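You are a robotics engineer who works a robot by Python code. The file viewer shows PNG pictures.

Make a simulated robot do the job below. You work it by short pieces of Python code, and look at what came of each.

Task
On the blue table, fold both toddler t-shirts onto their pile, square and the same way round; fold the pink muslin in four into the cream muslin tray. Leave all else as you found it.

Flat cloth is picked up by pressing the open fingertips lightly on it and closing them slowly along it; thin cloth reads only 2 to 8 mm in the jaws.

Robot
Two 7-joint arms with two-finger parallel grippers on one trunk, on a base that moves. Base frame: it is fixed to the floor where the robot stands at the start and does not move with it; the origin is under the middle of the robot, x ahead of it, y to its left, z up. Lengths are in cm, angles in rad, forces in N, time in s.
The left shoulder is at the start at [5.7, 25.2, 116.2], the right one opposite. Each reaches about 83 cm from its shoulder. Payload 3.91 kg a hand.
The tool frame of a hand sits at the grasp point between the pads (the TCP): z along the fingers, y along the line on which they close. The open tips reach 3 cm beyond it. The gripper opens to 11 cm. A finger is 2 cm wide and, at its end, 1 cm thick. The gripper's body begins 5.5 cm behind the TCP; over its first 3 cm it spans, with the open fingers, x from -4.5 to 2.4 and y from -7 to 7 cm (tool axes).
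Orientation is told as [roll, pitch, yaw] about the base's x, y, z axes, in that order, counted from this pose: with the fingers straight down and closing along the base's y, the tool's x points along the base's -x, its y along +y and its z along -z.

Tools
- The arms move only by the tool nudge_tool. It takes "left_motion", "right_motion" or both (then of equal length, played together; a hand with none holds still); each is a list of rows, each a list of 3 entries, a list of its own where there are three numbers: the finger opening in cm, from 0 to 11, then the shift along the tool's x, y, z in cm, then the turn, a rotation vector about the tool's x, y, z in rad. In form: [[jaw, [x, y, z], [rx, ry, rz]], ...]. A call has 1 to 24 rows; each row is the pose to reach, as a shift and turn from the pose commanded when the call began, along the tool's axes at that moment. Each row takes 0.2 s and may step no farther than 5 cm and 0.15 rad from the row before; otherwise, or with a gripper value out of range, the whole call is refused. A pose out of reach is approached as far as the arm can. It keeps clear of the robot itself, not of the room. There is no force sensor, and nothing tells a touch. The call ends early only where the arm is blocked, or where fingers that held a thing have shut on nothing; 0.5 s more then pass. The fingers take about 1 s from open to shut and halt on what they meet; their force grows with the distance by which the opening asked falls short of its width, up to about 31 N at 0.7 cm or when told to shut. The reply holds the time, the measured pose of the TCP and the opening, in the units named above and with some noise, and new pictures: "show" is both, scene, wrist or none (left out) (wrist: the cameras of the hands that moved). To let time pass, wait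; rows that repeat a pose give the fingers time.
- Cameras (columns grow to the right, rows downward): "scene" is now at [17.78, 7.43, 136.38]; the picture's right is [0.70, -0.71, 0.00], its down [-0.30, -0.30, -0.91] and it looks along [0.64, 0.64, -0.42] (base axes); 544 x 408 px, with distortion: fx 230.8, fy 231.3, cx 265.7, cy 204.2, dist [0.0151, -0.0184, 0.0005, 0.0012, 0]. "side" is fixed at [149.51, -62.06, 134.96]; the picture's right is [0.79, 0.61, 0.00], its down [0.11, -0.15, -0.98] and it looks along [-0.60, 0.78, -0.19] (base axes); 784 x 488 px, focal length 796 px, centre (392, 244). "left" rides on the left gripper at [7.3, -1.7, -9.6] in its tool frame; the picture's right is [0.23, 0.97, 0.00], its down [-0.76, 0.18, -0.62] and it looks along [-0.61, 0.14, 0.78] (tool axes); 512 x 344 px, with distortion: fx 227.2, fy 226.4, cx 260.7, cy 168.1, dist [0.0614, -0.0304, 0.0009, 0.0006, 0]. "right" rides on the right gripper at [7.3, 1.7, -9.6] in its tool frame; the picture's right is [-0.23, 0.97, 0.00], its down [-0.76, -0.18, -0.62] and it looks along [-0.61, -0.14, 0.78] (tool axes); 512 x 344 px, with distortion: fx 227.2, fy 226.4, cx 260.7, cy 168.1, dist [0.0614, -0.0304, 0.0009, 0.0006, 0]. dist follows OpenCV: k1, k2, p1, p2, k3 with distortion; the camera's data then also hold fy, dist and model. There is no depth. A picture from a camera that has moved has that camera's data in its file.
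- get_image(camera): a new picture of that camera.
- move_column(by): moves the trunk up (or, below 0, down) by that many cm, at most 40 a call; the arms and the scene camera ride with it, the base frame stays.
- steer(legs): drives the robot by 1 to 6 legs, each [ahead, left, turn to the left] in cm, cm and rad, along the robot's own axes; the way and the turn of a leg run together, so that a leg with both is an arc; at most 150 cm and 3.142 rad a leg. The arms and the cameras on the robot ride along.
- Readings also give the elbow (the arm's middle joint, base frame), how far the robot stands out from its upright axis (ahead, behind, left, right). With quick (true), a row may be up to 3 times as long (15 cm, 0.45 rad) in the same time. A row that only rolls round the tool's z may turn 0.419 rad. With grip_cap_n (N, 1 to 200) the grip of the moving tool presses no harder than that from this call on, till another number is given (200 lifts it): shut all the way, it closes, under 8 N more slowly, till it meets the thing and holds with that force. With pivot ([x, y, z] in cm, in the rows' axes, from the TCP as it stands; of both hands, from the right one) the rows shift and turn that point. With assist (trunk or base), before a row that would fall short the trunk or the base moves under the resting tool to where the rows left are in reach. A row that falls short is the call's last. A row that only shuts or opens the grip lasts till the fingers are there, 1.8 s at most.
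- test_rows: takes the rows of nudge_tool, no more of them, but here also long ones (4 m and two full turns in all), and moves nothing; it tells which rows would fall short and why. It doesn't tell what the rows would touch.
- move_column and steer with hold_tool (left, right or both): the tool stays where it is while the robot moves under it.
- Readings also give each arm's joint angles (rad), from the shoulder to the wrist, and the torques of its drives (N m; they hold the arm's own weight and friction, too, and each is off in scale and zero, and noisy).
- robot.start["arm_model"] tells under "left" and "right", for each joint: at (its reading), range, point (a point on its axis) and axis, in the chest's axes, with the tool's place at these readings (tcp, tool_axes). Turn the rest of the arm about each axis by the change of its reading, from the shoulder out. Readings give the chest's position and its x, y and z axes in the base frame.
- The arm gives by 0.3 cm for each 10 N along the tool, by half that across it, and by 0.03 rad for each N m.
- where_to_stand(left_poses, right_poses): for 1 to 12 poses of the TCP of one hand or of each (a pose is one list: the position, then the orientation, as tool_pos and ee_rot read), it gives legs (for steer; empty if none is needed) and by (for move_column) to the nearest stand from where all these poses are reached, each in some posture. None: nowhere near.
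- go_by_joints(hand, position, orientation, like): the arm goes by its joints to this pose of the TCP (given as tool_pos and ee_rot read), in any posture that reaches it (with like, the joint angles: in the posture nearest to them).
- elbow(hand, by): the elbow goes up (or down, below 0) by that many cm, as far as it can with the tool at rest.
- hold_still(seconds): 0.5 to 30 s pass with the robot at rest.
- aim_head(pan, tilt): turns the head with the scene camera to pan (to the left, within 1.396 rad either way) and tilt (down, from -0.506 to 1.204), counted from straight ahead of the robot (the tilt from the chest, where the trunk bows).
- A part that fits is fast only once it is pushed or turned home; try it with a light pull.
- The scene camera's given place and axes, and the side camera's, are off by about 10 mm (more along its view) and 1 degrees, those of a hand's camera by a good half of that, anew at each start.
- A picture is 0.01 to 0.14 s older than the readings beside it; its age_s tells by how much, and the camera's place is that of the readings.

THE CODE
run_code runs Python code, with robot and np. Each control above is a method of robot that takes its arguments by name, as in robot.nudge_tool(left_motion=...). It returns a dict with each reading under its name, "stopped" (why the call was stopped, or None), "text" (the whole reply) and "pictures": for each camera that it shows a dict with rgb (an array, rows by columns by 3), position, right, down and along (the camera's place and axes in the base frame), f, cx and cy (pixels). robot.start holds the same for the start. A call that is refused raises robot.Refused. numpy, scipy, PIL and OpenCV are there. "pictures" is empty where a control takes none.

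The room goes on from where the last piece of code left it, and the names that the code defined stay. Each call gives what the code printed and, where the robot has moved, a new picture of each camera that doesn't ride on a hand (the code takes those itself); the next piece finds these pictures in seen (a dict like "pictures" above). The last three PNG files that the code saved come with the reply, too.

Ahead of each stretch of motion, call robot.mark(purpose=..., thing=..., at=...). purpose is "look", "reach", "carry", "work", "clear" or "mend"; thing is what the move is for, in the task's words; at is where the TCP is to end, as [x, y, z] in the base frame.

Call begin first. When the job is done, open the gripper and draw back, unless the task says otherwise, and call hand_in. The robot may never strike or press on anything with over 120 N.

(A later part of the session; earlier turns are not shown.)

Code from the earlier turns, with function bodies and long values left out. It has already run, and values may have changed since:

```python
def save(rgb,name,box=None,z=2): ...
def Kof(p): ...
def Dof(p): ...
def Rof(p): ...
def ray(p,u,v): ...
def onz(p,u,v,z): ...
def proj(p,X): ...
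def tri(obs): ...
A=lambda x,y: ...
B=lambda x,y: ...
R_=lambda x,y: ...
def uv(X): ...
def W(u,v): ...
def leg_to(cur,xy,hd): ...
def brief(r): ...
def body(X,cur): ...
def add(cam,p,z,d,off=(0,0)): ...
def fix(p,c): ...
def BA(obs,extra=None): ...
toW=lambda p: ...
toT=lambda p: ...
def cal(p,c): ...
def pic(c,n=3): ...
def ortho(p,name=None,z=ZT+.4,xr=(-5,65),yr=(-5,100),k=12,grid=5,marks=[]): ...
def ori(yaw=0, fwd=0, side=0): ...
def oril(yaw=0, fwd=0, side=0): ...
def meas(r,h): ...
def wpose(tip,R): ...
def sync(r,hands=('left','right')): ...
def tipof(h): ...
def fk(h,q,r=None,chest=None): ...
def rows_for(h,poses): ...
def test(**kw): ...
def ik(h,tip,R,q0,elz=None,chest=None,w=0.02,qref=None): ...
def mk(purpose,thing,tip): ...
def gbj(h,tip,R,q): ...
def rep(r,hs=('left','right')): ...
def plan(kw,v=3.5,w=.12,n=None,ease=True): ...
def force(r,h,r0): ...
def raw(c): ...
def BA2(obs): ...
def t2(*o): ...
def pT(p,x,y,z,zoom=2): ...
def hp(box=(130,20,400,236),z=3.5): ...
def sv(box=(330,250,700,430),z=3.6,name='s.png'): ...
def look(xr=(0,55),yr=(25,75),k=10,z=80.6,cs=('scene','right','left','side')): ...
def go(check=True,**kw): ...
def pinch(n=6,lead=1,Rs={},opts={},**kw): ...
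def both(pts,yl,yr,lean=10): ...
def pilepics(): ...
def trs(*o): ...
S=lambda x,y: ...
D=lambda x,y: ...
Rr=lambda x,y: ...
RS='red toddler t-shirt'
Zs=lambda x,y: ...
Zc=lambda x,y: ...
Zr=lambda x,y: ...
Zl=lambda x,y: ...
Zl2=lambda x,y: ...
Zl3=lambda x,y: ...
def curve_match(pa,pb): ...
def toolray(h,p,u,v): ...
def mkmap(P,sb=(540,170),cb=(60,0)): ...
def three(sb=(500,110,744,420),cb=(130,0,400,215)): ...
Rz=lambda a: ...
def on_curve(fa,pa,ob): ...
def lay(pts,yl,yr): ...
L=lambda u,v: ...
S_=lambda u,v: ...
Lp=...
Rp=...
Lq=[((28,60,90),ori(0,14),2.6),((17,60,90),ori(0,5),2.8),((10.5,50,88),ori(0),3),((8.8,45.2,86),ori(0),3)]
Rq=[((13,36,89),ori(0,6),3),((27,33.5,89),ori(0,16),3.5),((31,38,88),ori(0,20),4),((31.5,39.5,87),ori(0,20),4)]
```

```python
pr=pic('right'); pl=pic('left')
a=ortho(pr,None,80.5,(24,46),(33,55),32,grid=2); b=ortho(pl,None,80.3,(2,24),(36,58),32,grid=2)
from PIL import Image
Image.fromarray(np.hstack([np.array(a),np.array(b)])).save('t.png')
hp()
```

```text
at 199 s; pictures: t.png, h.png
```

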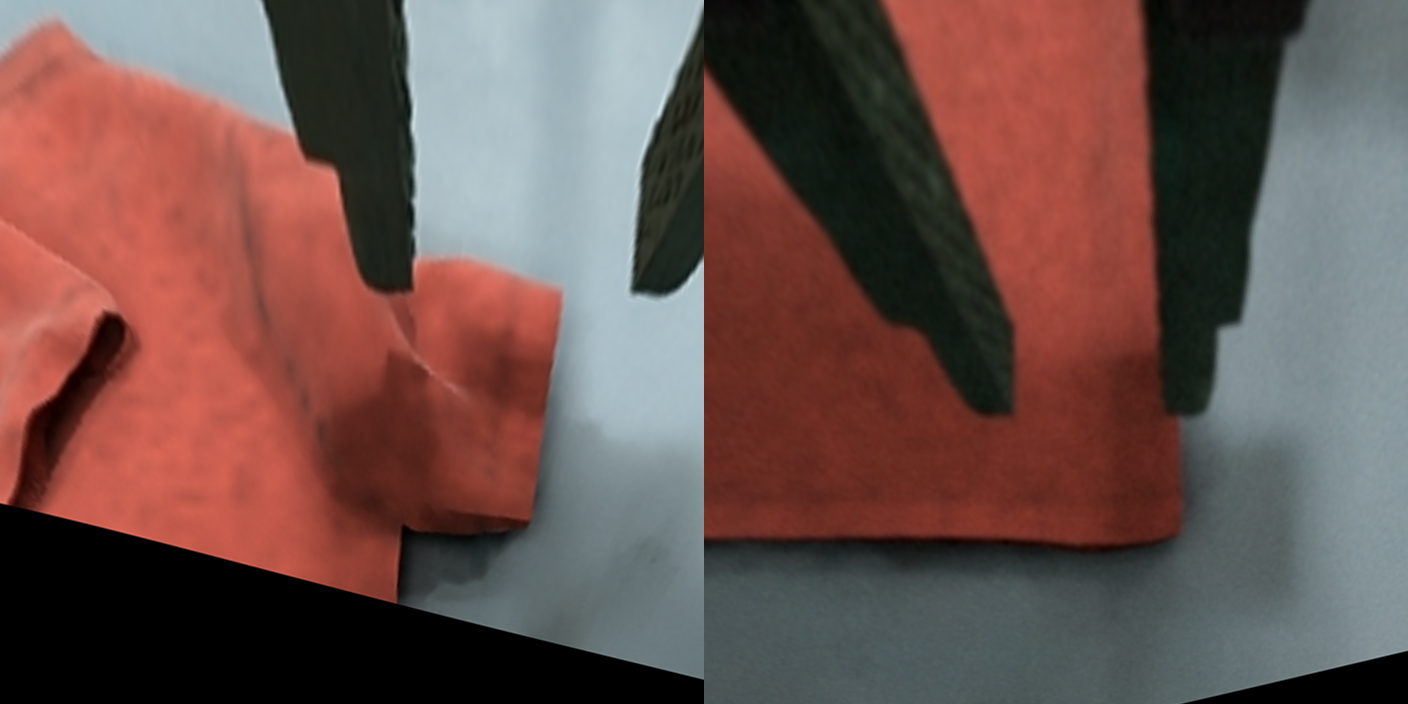

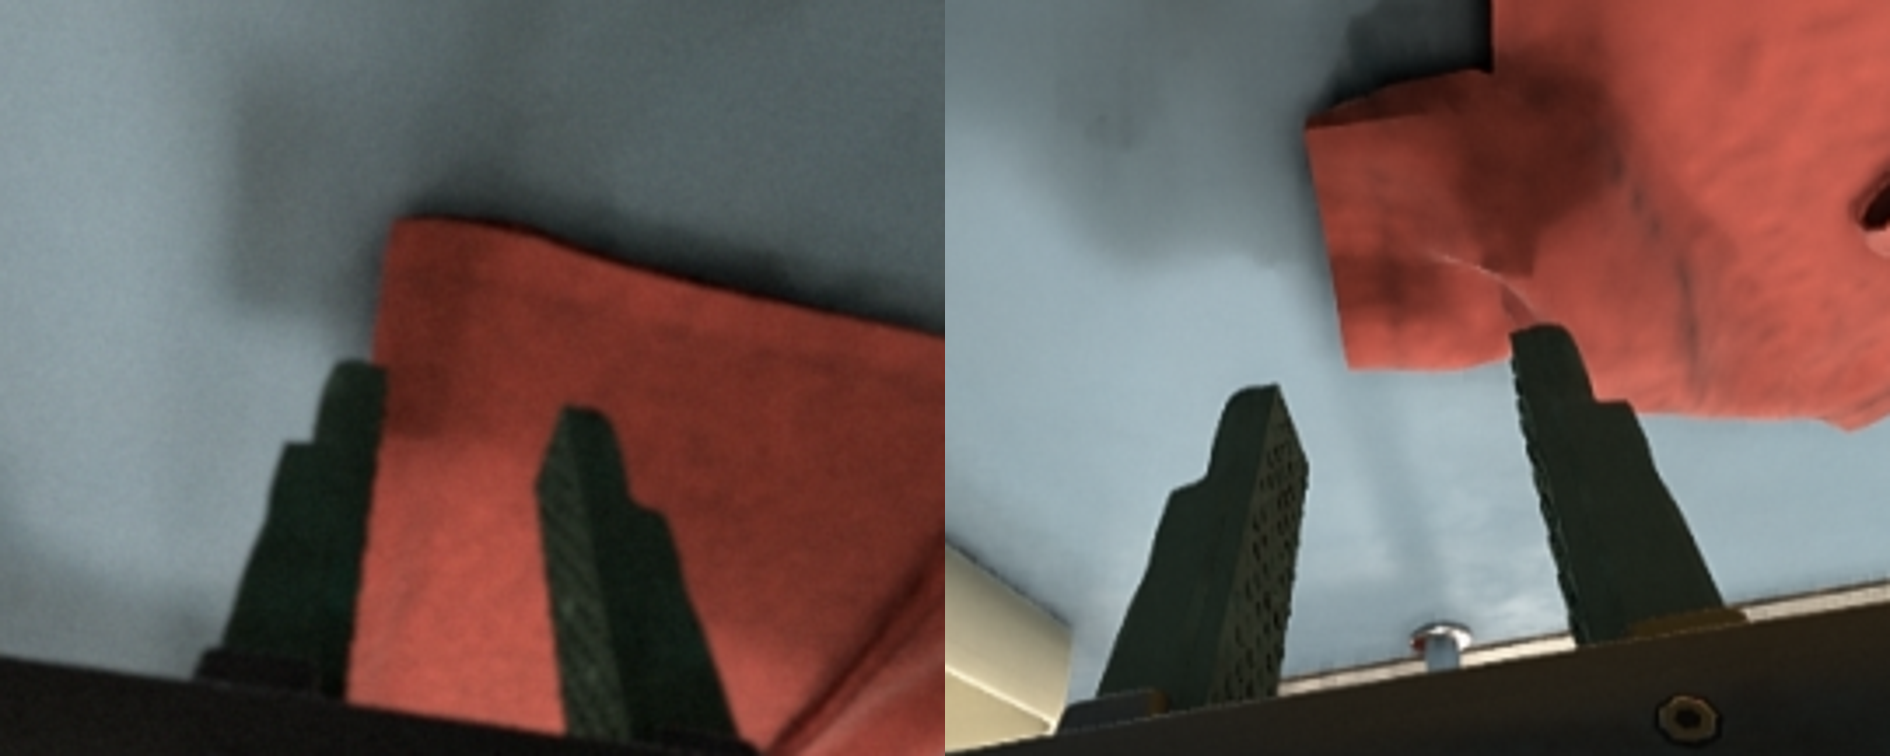

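```python
mk('reach',RS,(33.45,40.2,80.3))
r=go(right=[((33.0,39.0,83.2),oril(-8,20),3.1),((33.3,39.05,80.3),oril(-8,20),3.1)],
     left=[((9.3,44.3,82.6),ori(0),3.0),((9.4,44.3,79.9),ori(0),3.0)],n=[2,3])
hp()
```

```text
right tip [33.32 39.14 80.64] err [0.02 0.09 0.34] rot [ 0.002 -0.002  0.002] jaw 3.08 q [ 1.67  0.65 -1.6   1.78  0.92 -1.32  1.36] elb [ 11.  14. 107.]
left tip [ 9.44 44.24 80.16] err [ 0.04 -0.06  0.26] rot [ 0.004 -0.    -0.001] jaw 3.14 q [ 1.84 -0.18 -1.88  1.67  1.39 -1.31  1.91] elb [ 17.  73. 110.]
t 200.3 stopped None ["left joints allow a turn about the tool's z of: [4.887, -1.396]", "right joints allow a turn about the tool's z of: [2.443, -4.712]"]
at 200 s; pictures: scene, side, h.png
```

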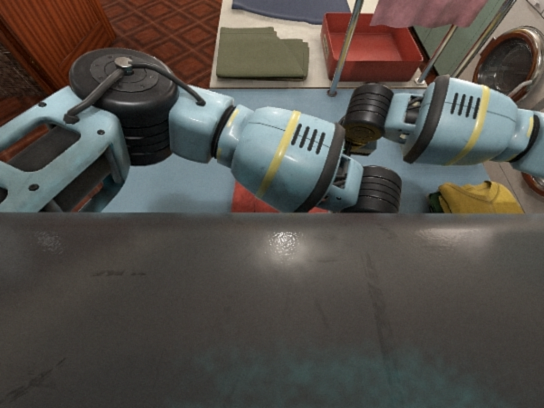

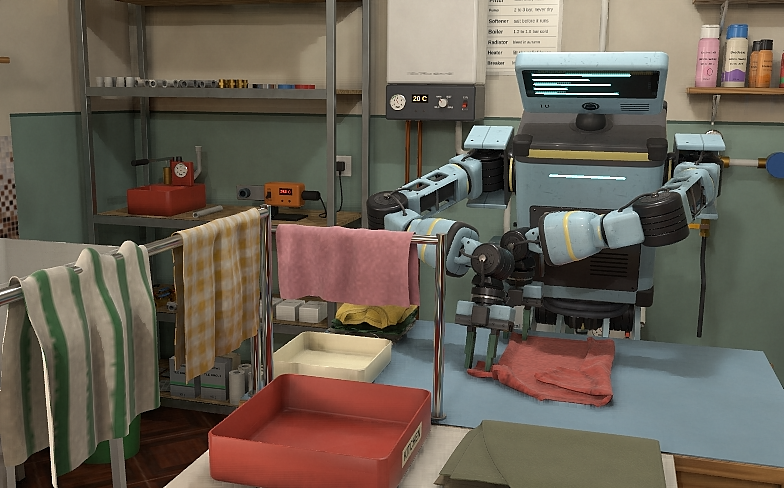

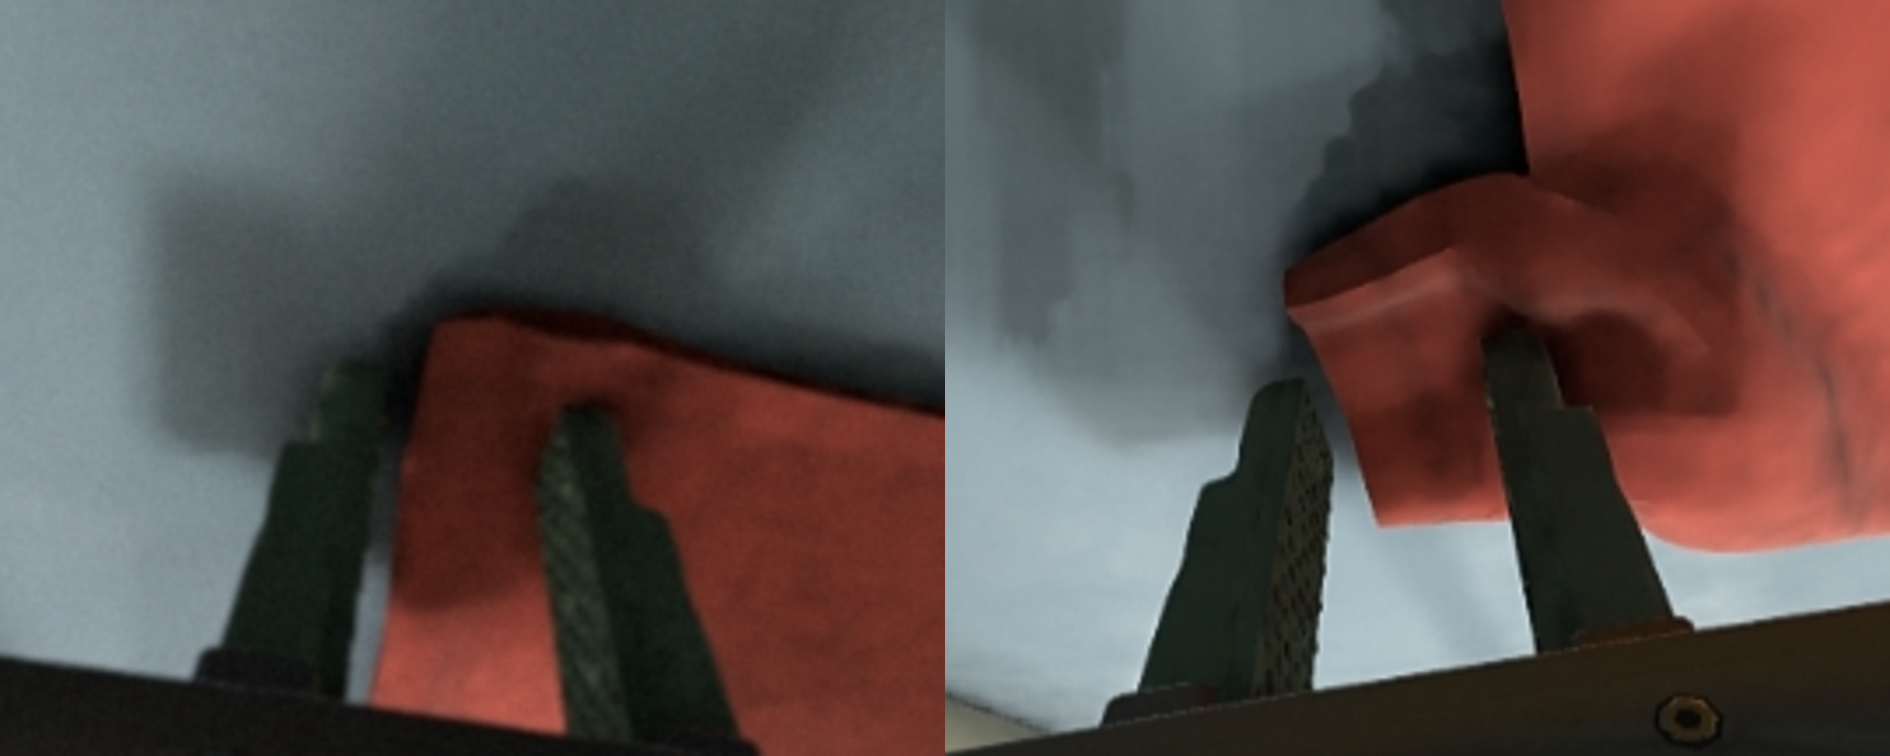

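```python
r=pinch(n=6,right=(33.45,40.2,80.35),left=(9.4,45.5,79.9))
hp()
```

```text
right tip [33.46 40.19 80.65] err [ 0.01 -0.01  0.3 ] rot [ 0.001 -0.003 -0.001] jaw 0.39 q [ 1.66  0.62 -1.6   1.77  0.92 -1.33  1.37] elb [ 11.  15. 107.]
left tip [ 9.39 45.41 80.14] err [-0.01 -0.09  0.24] rot [-0.001 -0.002 -0.003] jaw 0.22 q [ 1.84 -0.15 -1.88  1.72  1.38 -1.31  1.92] elb [ 17.  74. 111.]
t 202.0 stopped None ["left joints allow a turn about the tool's z of: [4.887, -1.396]", "right joints allow a turn about the tool's z of: [2.443, -4.712]"]
at 202 s; pictures: scene, side, h.png
```

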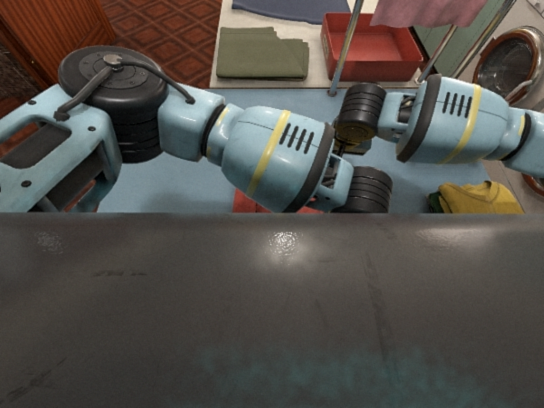

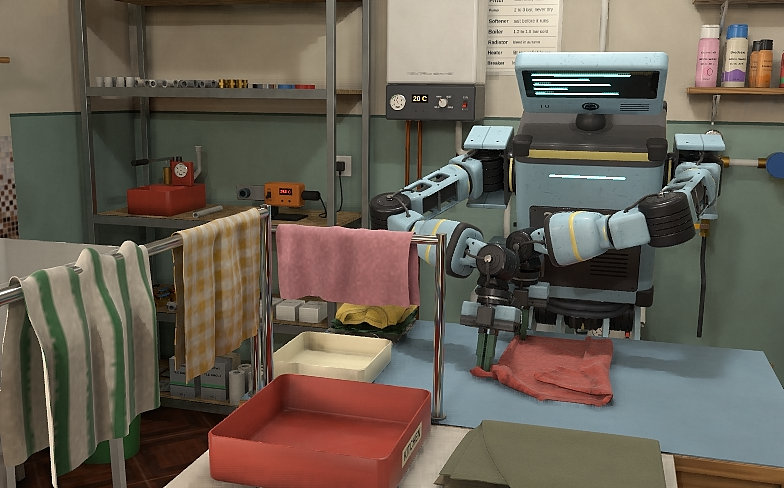

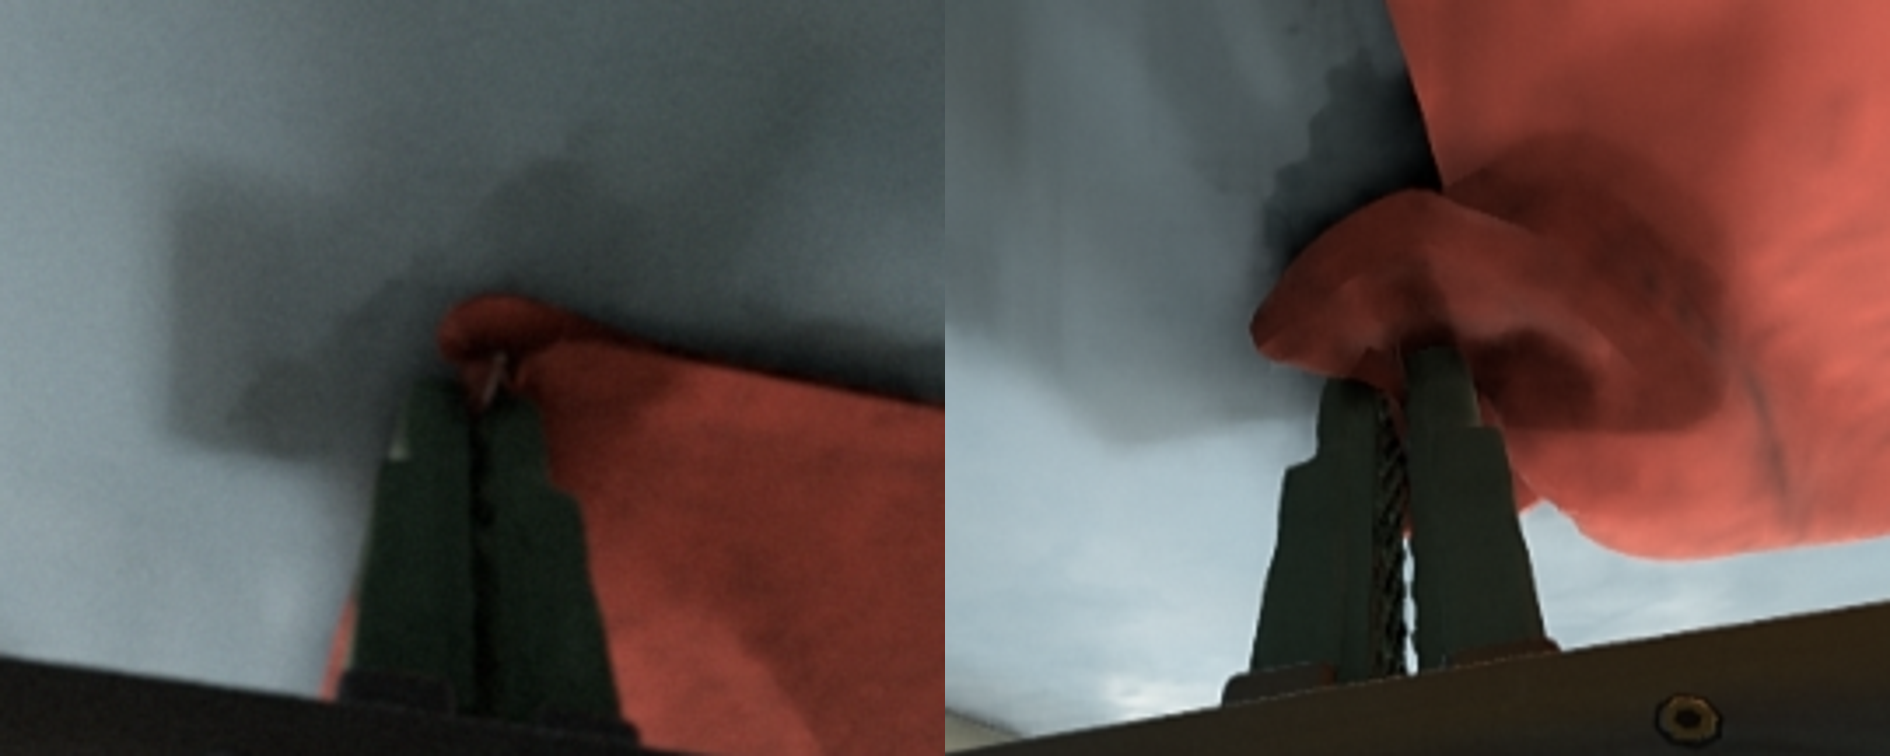

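```python
mk('work',RS,(33.4,39.2,86.5))
r=go(right=[((33.4,39.0,83.2),oril(-3,20),0),((33.4,39.2,86.5),oril(4,20),0)],
     left=[((9.4,45.5,81.0),ori(0),0),((9.4,46.2,82.4),ori(0),0)],n=[2,3])
sv((430,280,700,430),4.5); hp()
```

```text
right tip [33.41 39.24 86.48] err [ 0.01  0.04 -0.02] rot [-0.     0.     0.002] jaw 0.39 q [ 1.77  0.71 -1.56  1.86  1.05 -1.33  1.13] elb [ 11.  12. 110.]
left tip [ 9.46 46.2  82.43] err [ 0.06 -0.    0.03] rot [-0.    -0.002 -0.003] jaw 0.22 q [ 1.88 -0.12 -1.84  1.77  1.41 -1.34  1.93] elb [ 17.  75. 112.]
t 203.4 stopped None ["left joints allow a turn about the tool's z of: [4.887, -1.047]", "right joints allow a turn about the tool's z of: [2.793, -4.363]"]
at 203 s; pictures: scene, side, s.png, h.png
```

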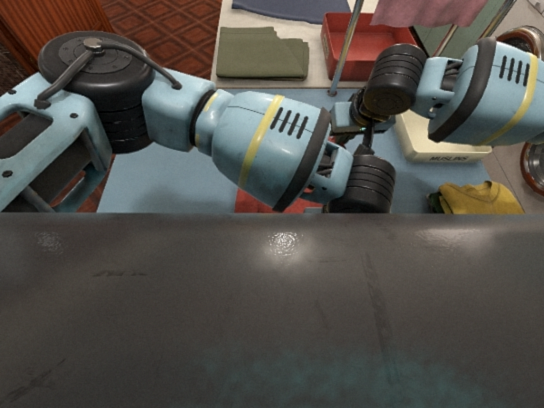

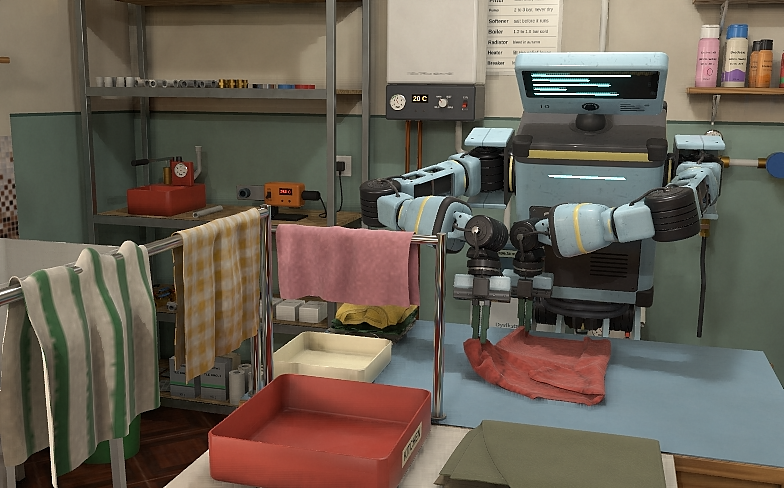

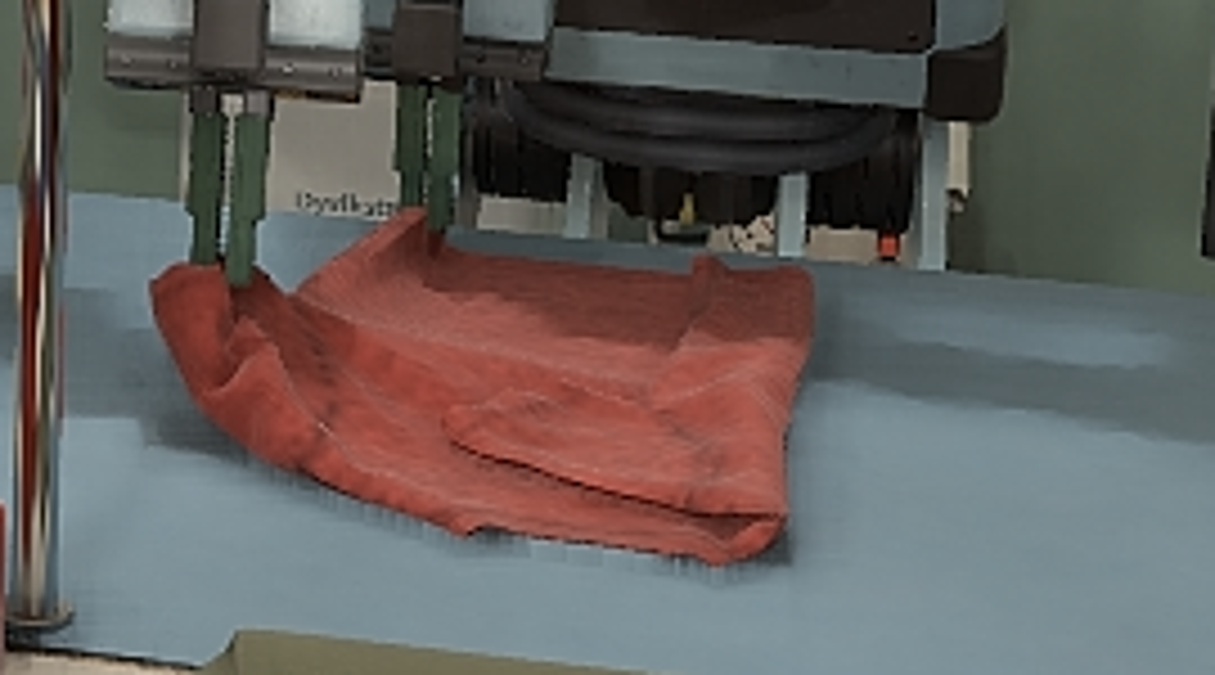

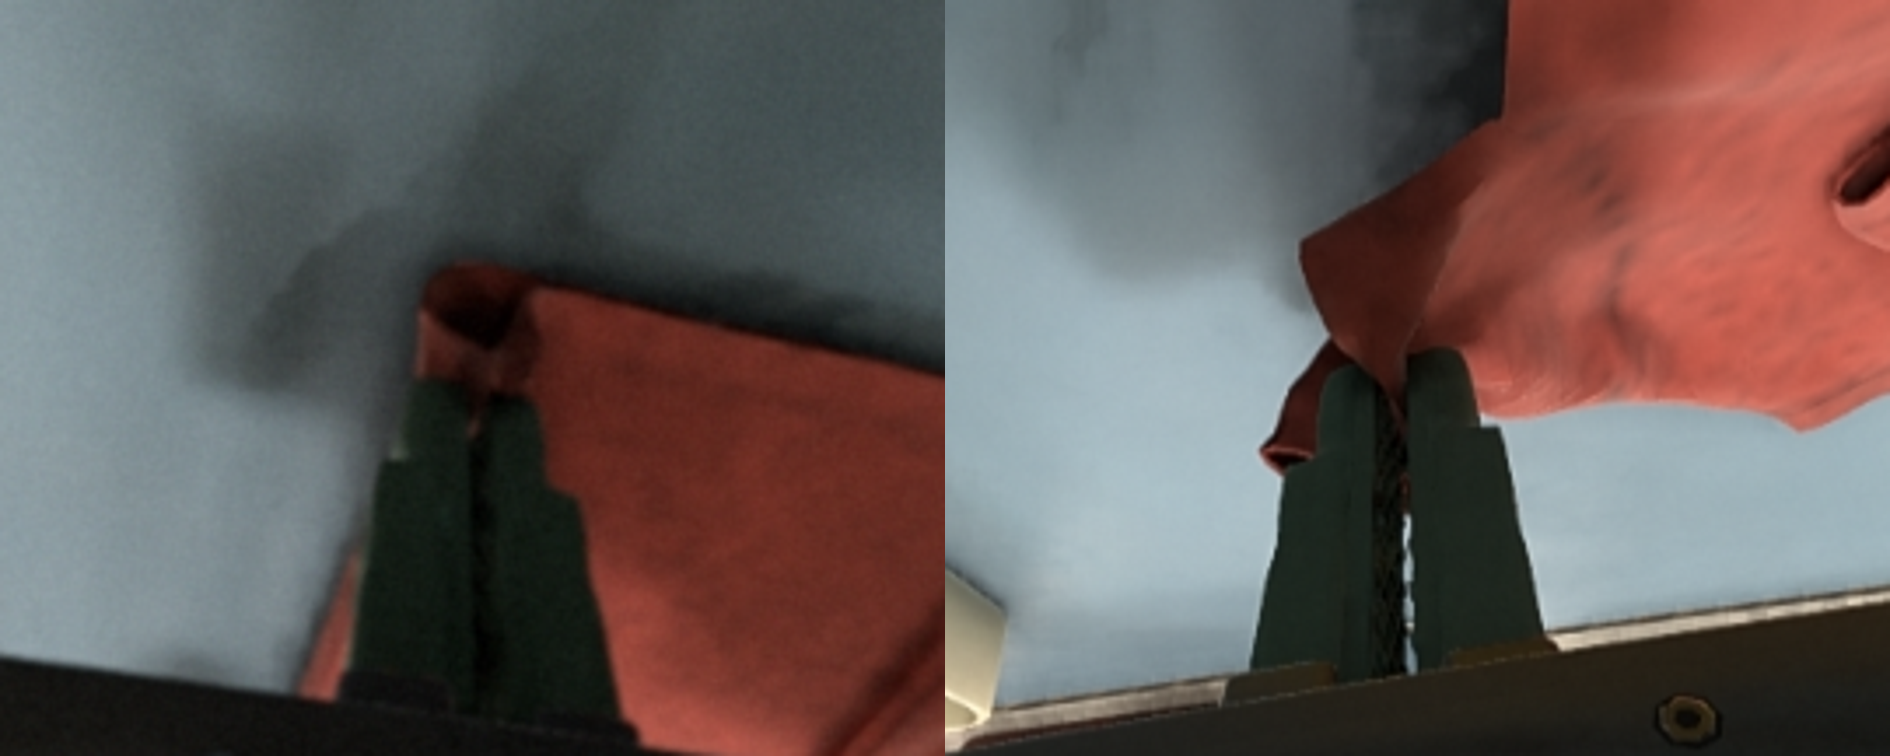

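```python
mk('work',RS,(34,58.1,83.3))
Rp=[((33.6,42.6,88.6),ori(9,20,-4),0),((33.8,47.6,89.5),ori(13,20,-10),0),((34,53,88.0),ori(17,20,-16),0),((34,56.8,85.0),ori(20,20,-21),0),((34,58.1,83.3),ori(20,20,-24),0)]
Lp=[((9.4,47.5,83.4),ori(0,0,-8),0),((9.4,49.6,84.0),ori(0,0,-18),0),((9.4,51.9,83.5),ori(0,0,-28),0),((9.4,53.4,82.5),ori(0,0,-37),0),((9.4,54.0,81.8),ori(0,0,-42),0)]
r=go(left=Lp,right=Rp,n=[2,2,2,2,2])
sv((450,280,720,430),4.5); hp(); look((0,55),(30,85),12,80.8)
```

```text
left tip [ 9.42 54.05 81.86] err [0.02 0.05 0.06] rot [-0.002  0.    -0.   ] jaw 0.22 q [ 1.65  0.61 -1.88  2.24  0.83 -0.65  1.86] elb [ 12.  99. 106.]
right tip [34.01 58.17 83.24] err [ 0.01  0.07 -0.06] rot [0.002 0.002 0.001] jaw 0.36 q [ 1.81 -0.12 -1.78  1.19  1.03 -1.64  0.94] elb [ 17.  38. 110.]
t 205.7 stopped None ["left joints allow a turn about the tool's z of: [6.283, -2.269]", "right joints allow a turn about the tool's z of: [2.618, -4.014]"]
at 206 s; pictures: scene, side, s.png, h.png, t.png
```

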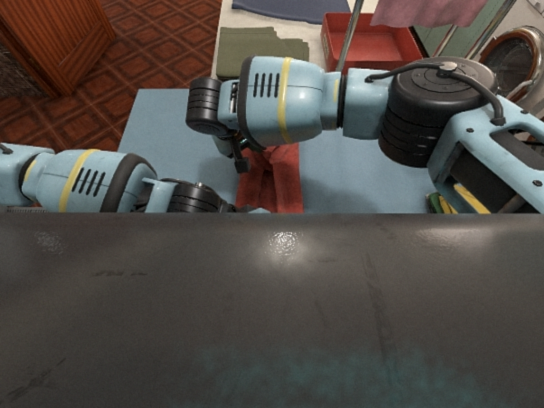

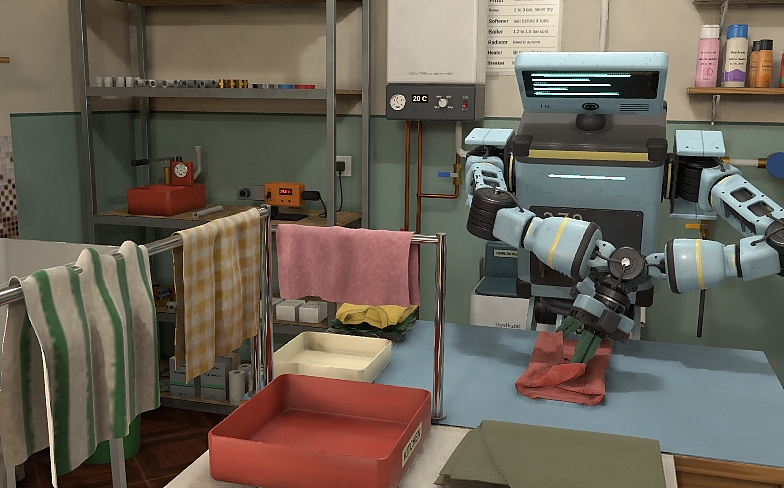

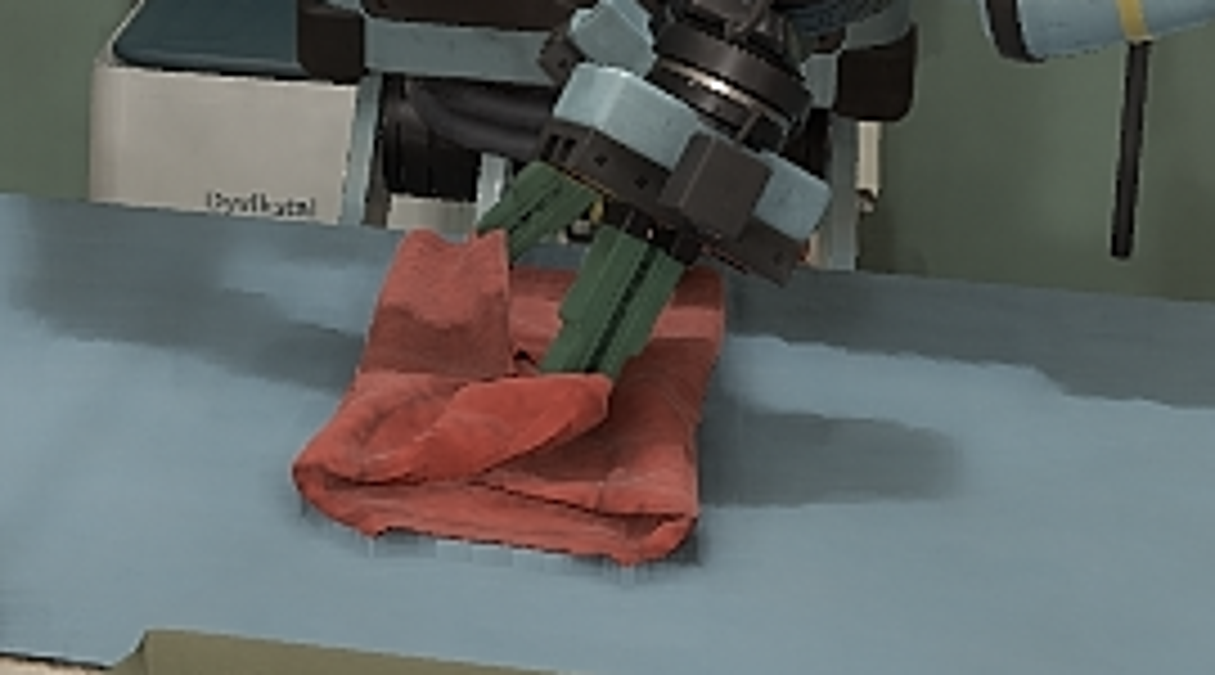

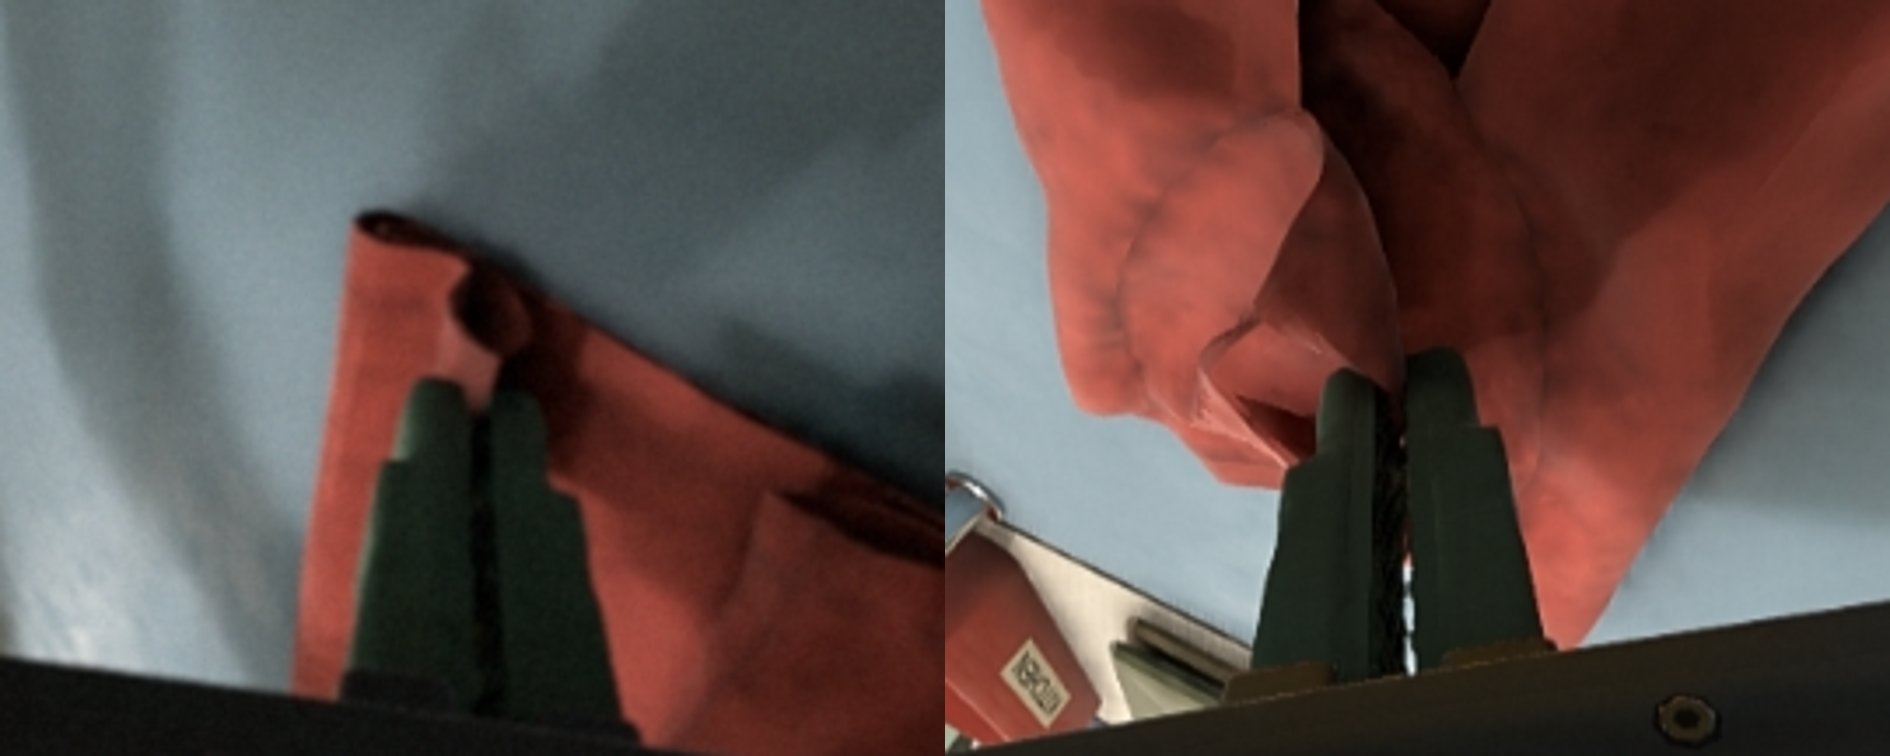

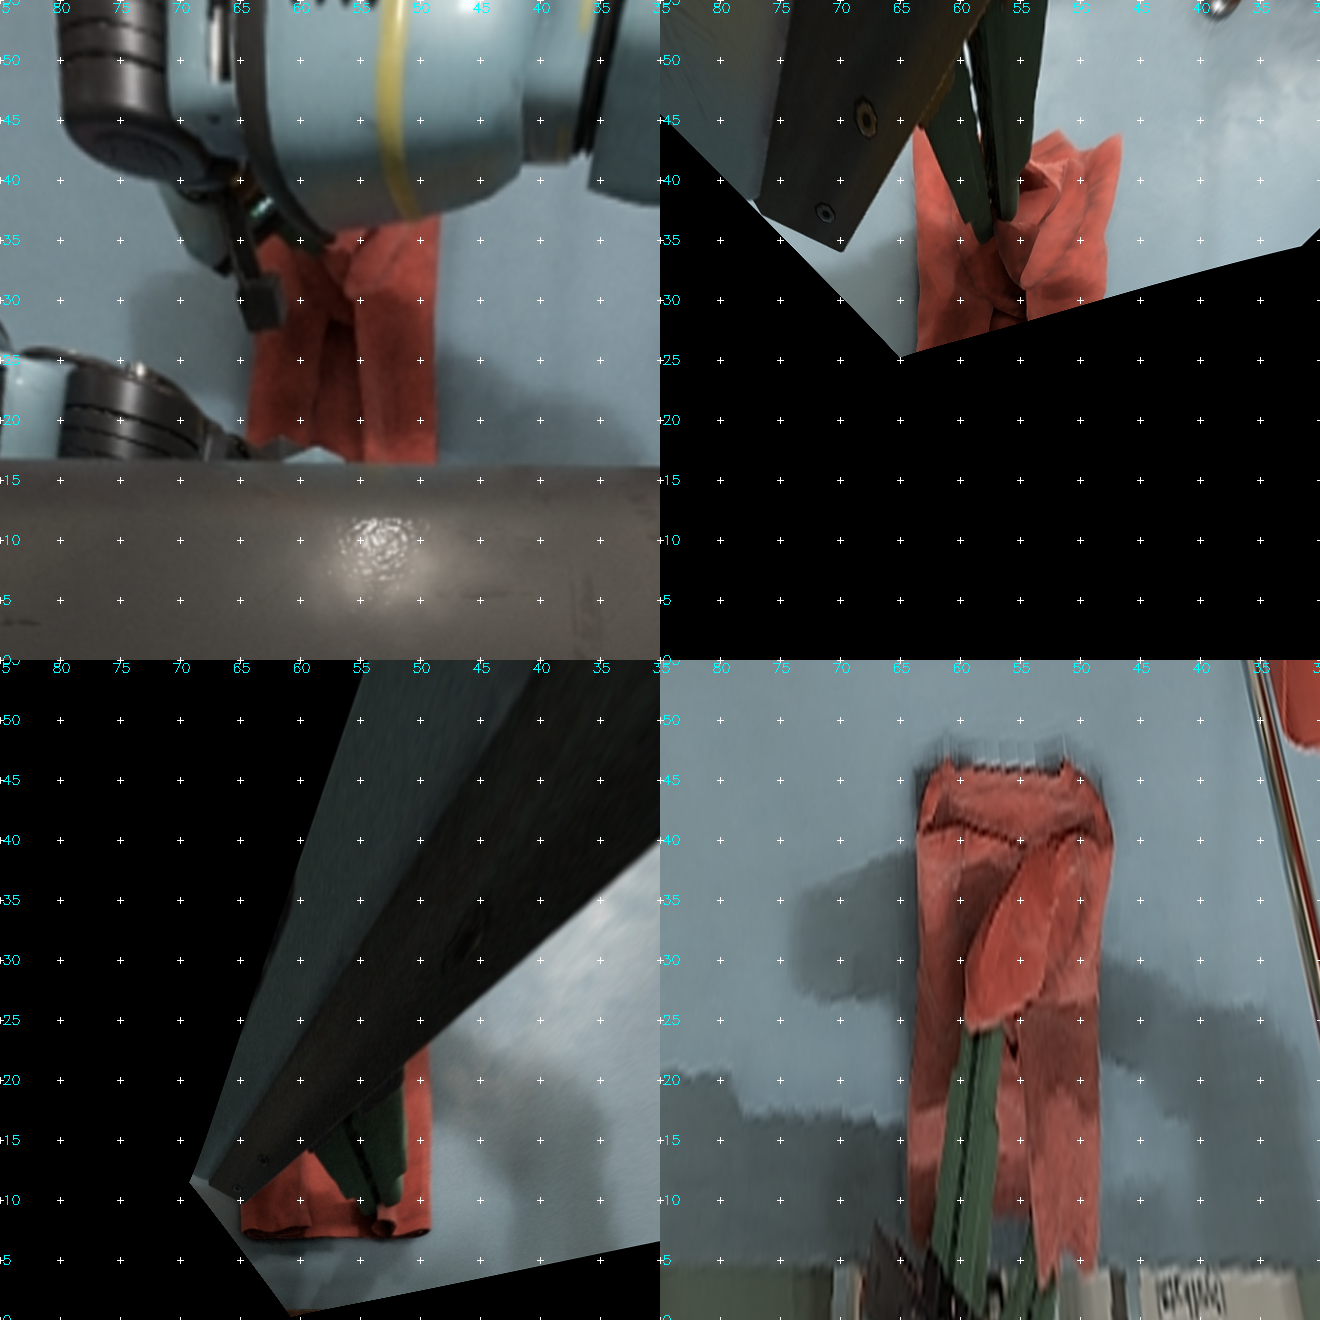

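```python
mk('clear',RS,(35.5,62.8,82.4))
Rp=[((34.2,58.5,83.0),ori(18,20,-20),2.2),((35.0,60.6,82.4),ori(14,20,-8),2.2),((35.5,62.8,82.4),ori(12,20,0),2.2),((34.5,62,87),ori(20,20,0),2.4)]
Lp=[((9.4,54.3,81.9),ori(0,0,-34),2.2),((9.4,56.2,81.4),ori(0,0,-16),2.2),((9.4,58.3,81.3),ori(0,0,-2),2.2),((9.4,62,86),ori(-10,0,0),2.4)]
Rq=[((29,53,90),ori(45,14,0),2.8),((19,48,90),oril(75,10,-4),3.0),((9.0,50.5,87.5),oril(90,10),3.2)]
Lq=[((9.4,67,88),oril(-45,4),2.8),((9.3,66,88.5),oril(-78,8),3.0),((9.2,63,87.5),oril(-90,10),3.2)]
r=go(left=Lp+Lq,right=Rp+Rq,n=[2,3,3,3,4,4,4],dry=True)
```

```text
26 rows: every row is in reach
at 206 s; pictures: scene, side
```

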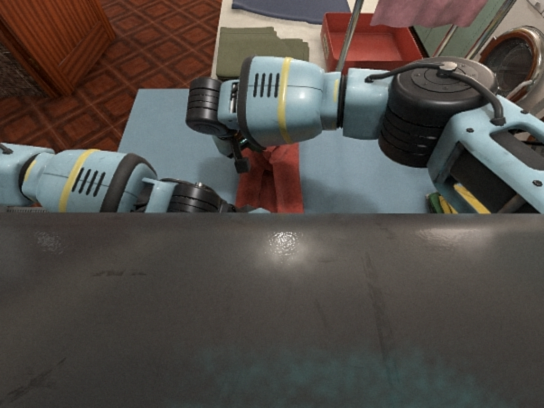

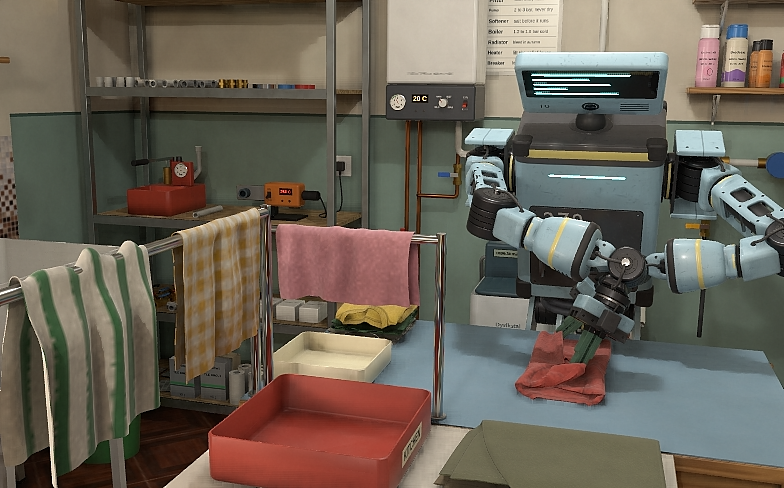

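```python
r=go(left=Lp,right=Rp,n=[2,3,3,3])
sv((470,300,680,430),6); look((0,55),(30,85),12,81.2)
```

```text
left tip [ 9.41 62.01 85.96] err [ 0.01  0.01 -0.04] rot [-0.001  0.004  0.003] jaw 2.46 q [ 2.03  0.35 -1.9   2.26  1.4  -1.31  1.77] elb [ 17.  91. 116.]
right tip [34.44 62.08 86.93] err [-0.06  0.08 -0.07] rot [-0.002  0.    -0.001] jaw 2.46 q [ 1.81  0.05 -1.6   1.4   1.05 -1.44  1.03] elb [ 17.  33. 110.]
t 208.4 stopped None ["left joints allow a turn about the tool's z of: [4.712, -1.222]", "right joints allow a turn about the tool's z of: [2.618, -4.014]"]
at 208 s; pictures: scene, side, s.png, t.png
```

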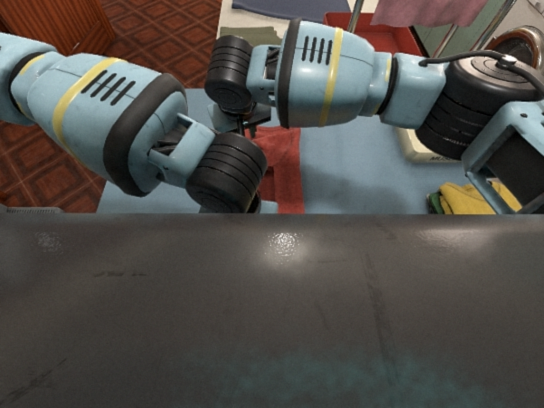

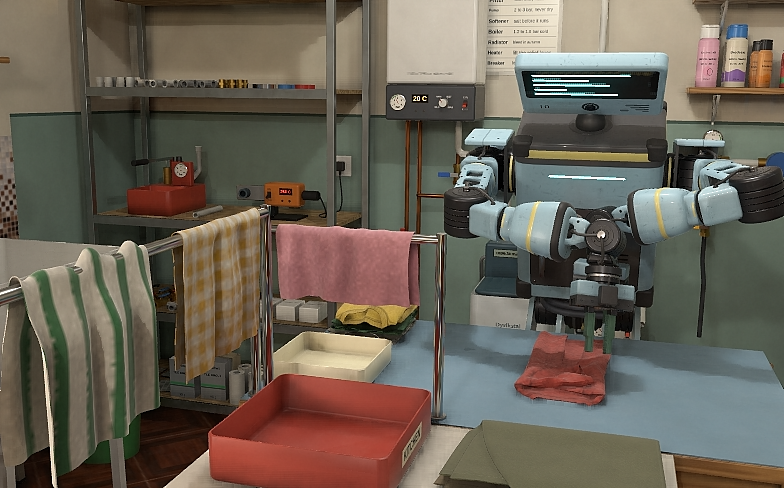

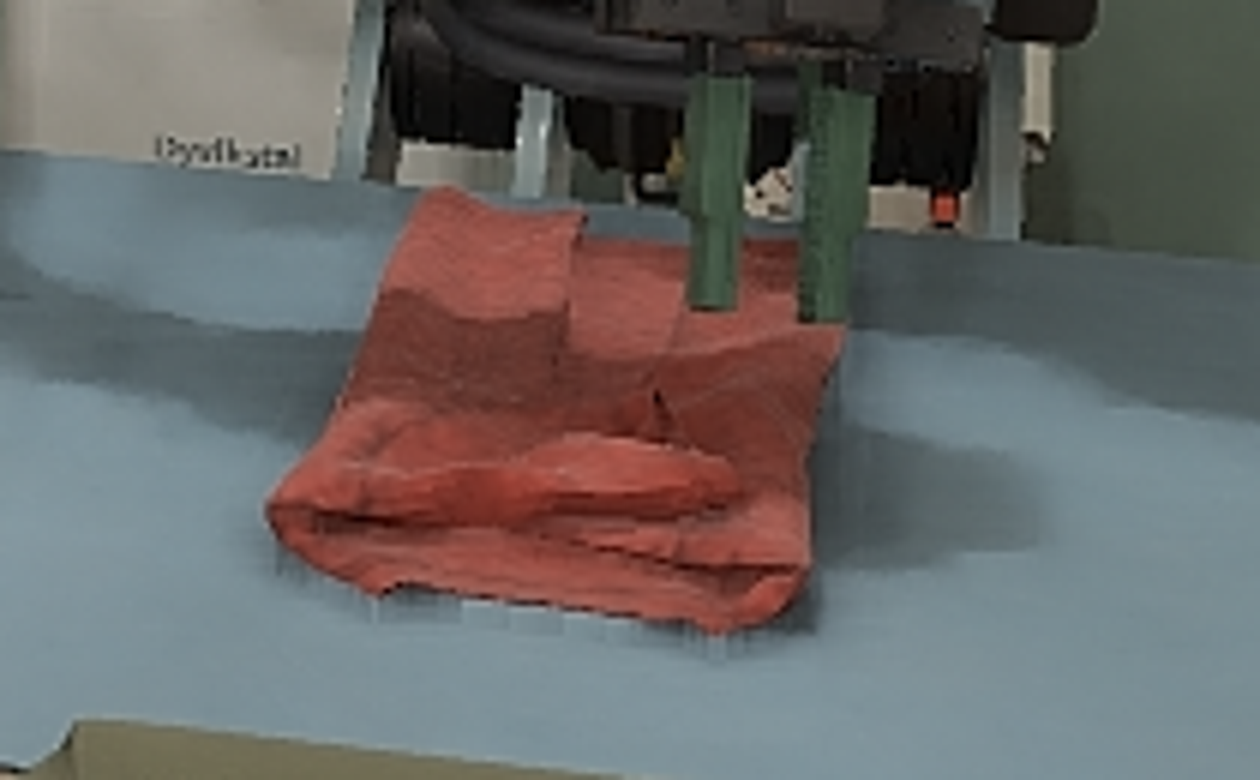

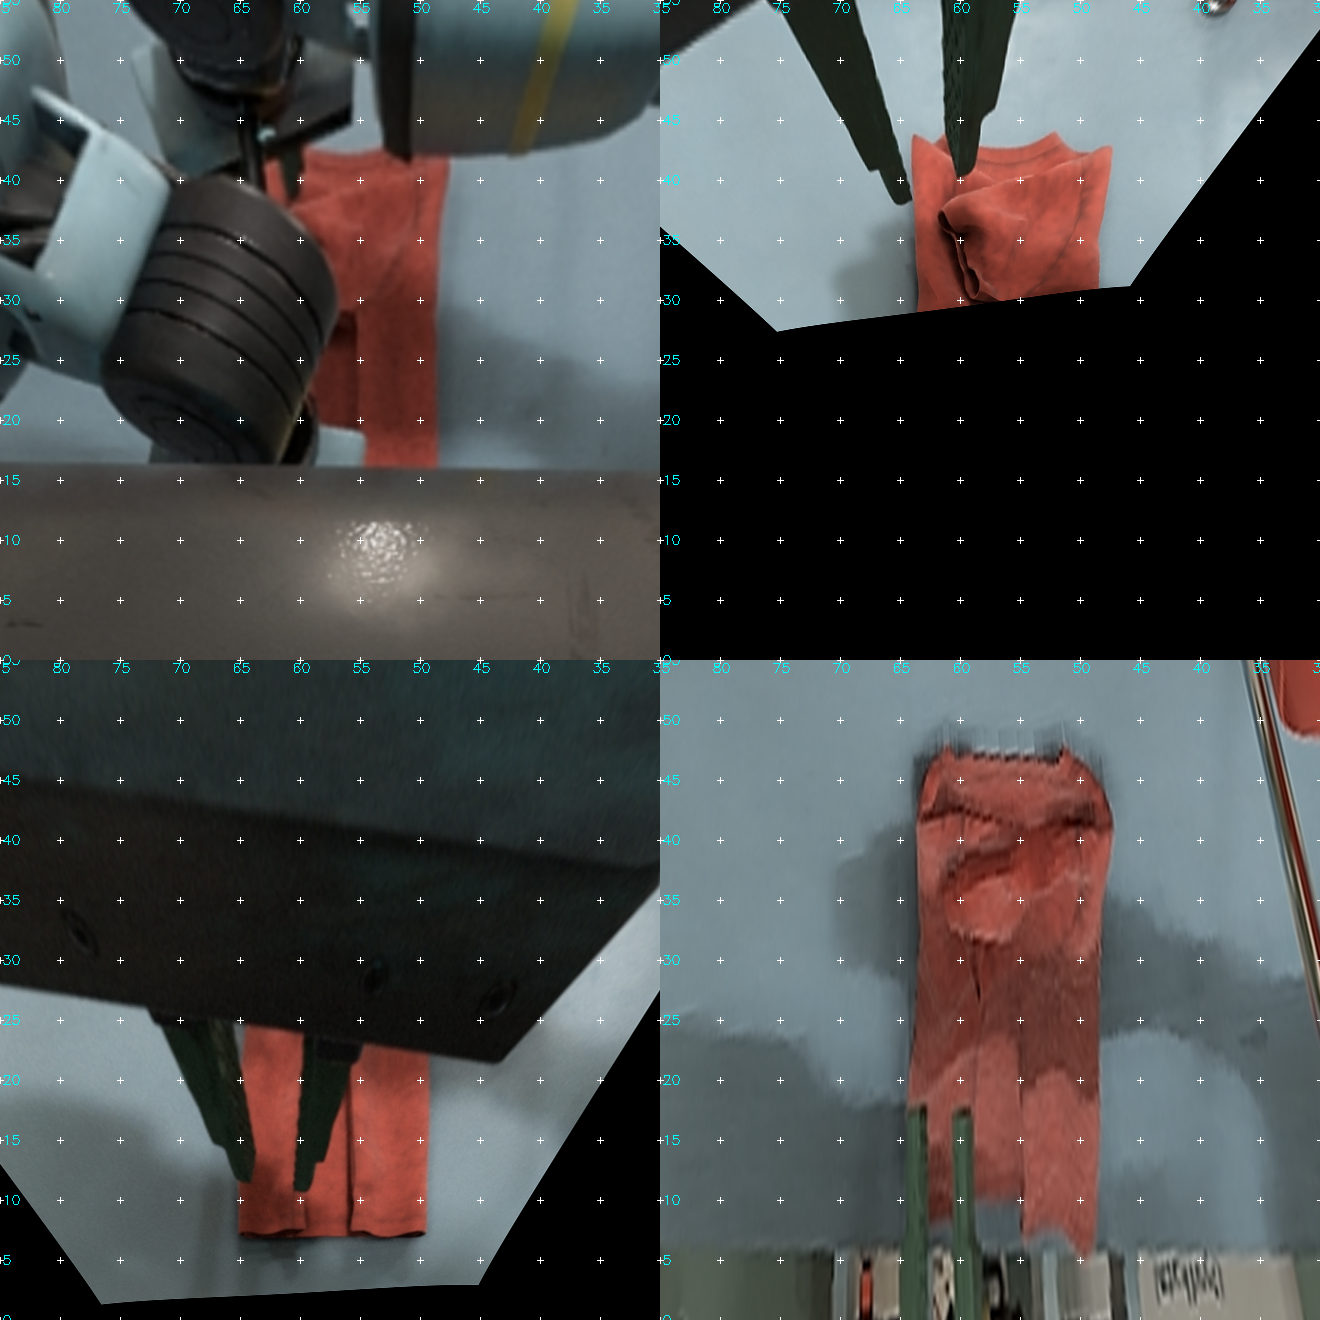

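```python
mk('reach',RS,(9.0,50.8,86.5))
Rq=[((29,53,90),ori(45,14,0),2.8),((19,48,90),oril(75,10,-4),3.0),((8.6,50.8,86.5),oril(90,10),3.2)]
Lq=[((9.4,67,88),oril(-45,4),2.8),((9.3,66,88.5),oril(-78,8),3.0),((8.8,62.8,86.5),oril(-90,10),3.2)]
r=go(left=Lq,right=Rq,n=[4,4,4])
pr=pic('right'); pl=pic('left')
a=ortho(pl,None,80.6,(0,22),(46,68),32,grid=2); b=ortho(pr,None,80.6,(0,22),(46,68),32,grid=2)
Image.fromarray(np.hstack([np.array(a),np.array(b)])).save('t.png')
```

```text
left tip [ 8.8  62.78 86.41] err [-0.   -0.02 -0.09] rot [0.004 0.002 0.   ] jaw 3.05 q [ 2.11  0.47 -1.99  2.37  1.31 -1.08  0.37] elb [ 16.  95. 119.]
right tip [ 8.6  50.83 86.44] err [-0.    0.03 -0.06] rot [-0.002  0.002  0.002] jaw 3.05 q [ 1.8   0.55 -1.69  2.37  1.25 -1.37  0.26] elb [ 13.  17. 110.]
t 211.6 stopped None ["left joints allow a turn about the tool's z of: [3.491, -2.793]", "right joints allow a turn about the tool's z of: [2.967, -3.316]"]
at 212 s; pictures: scene, side, t.png
```

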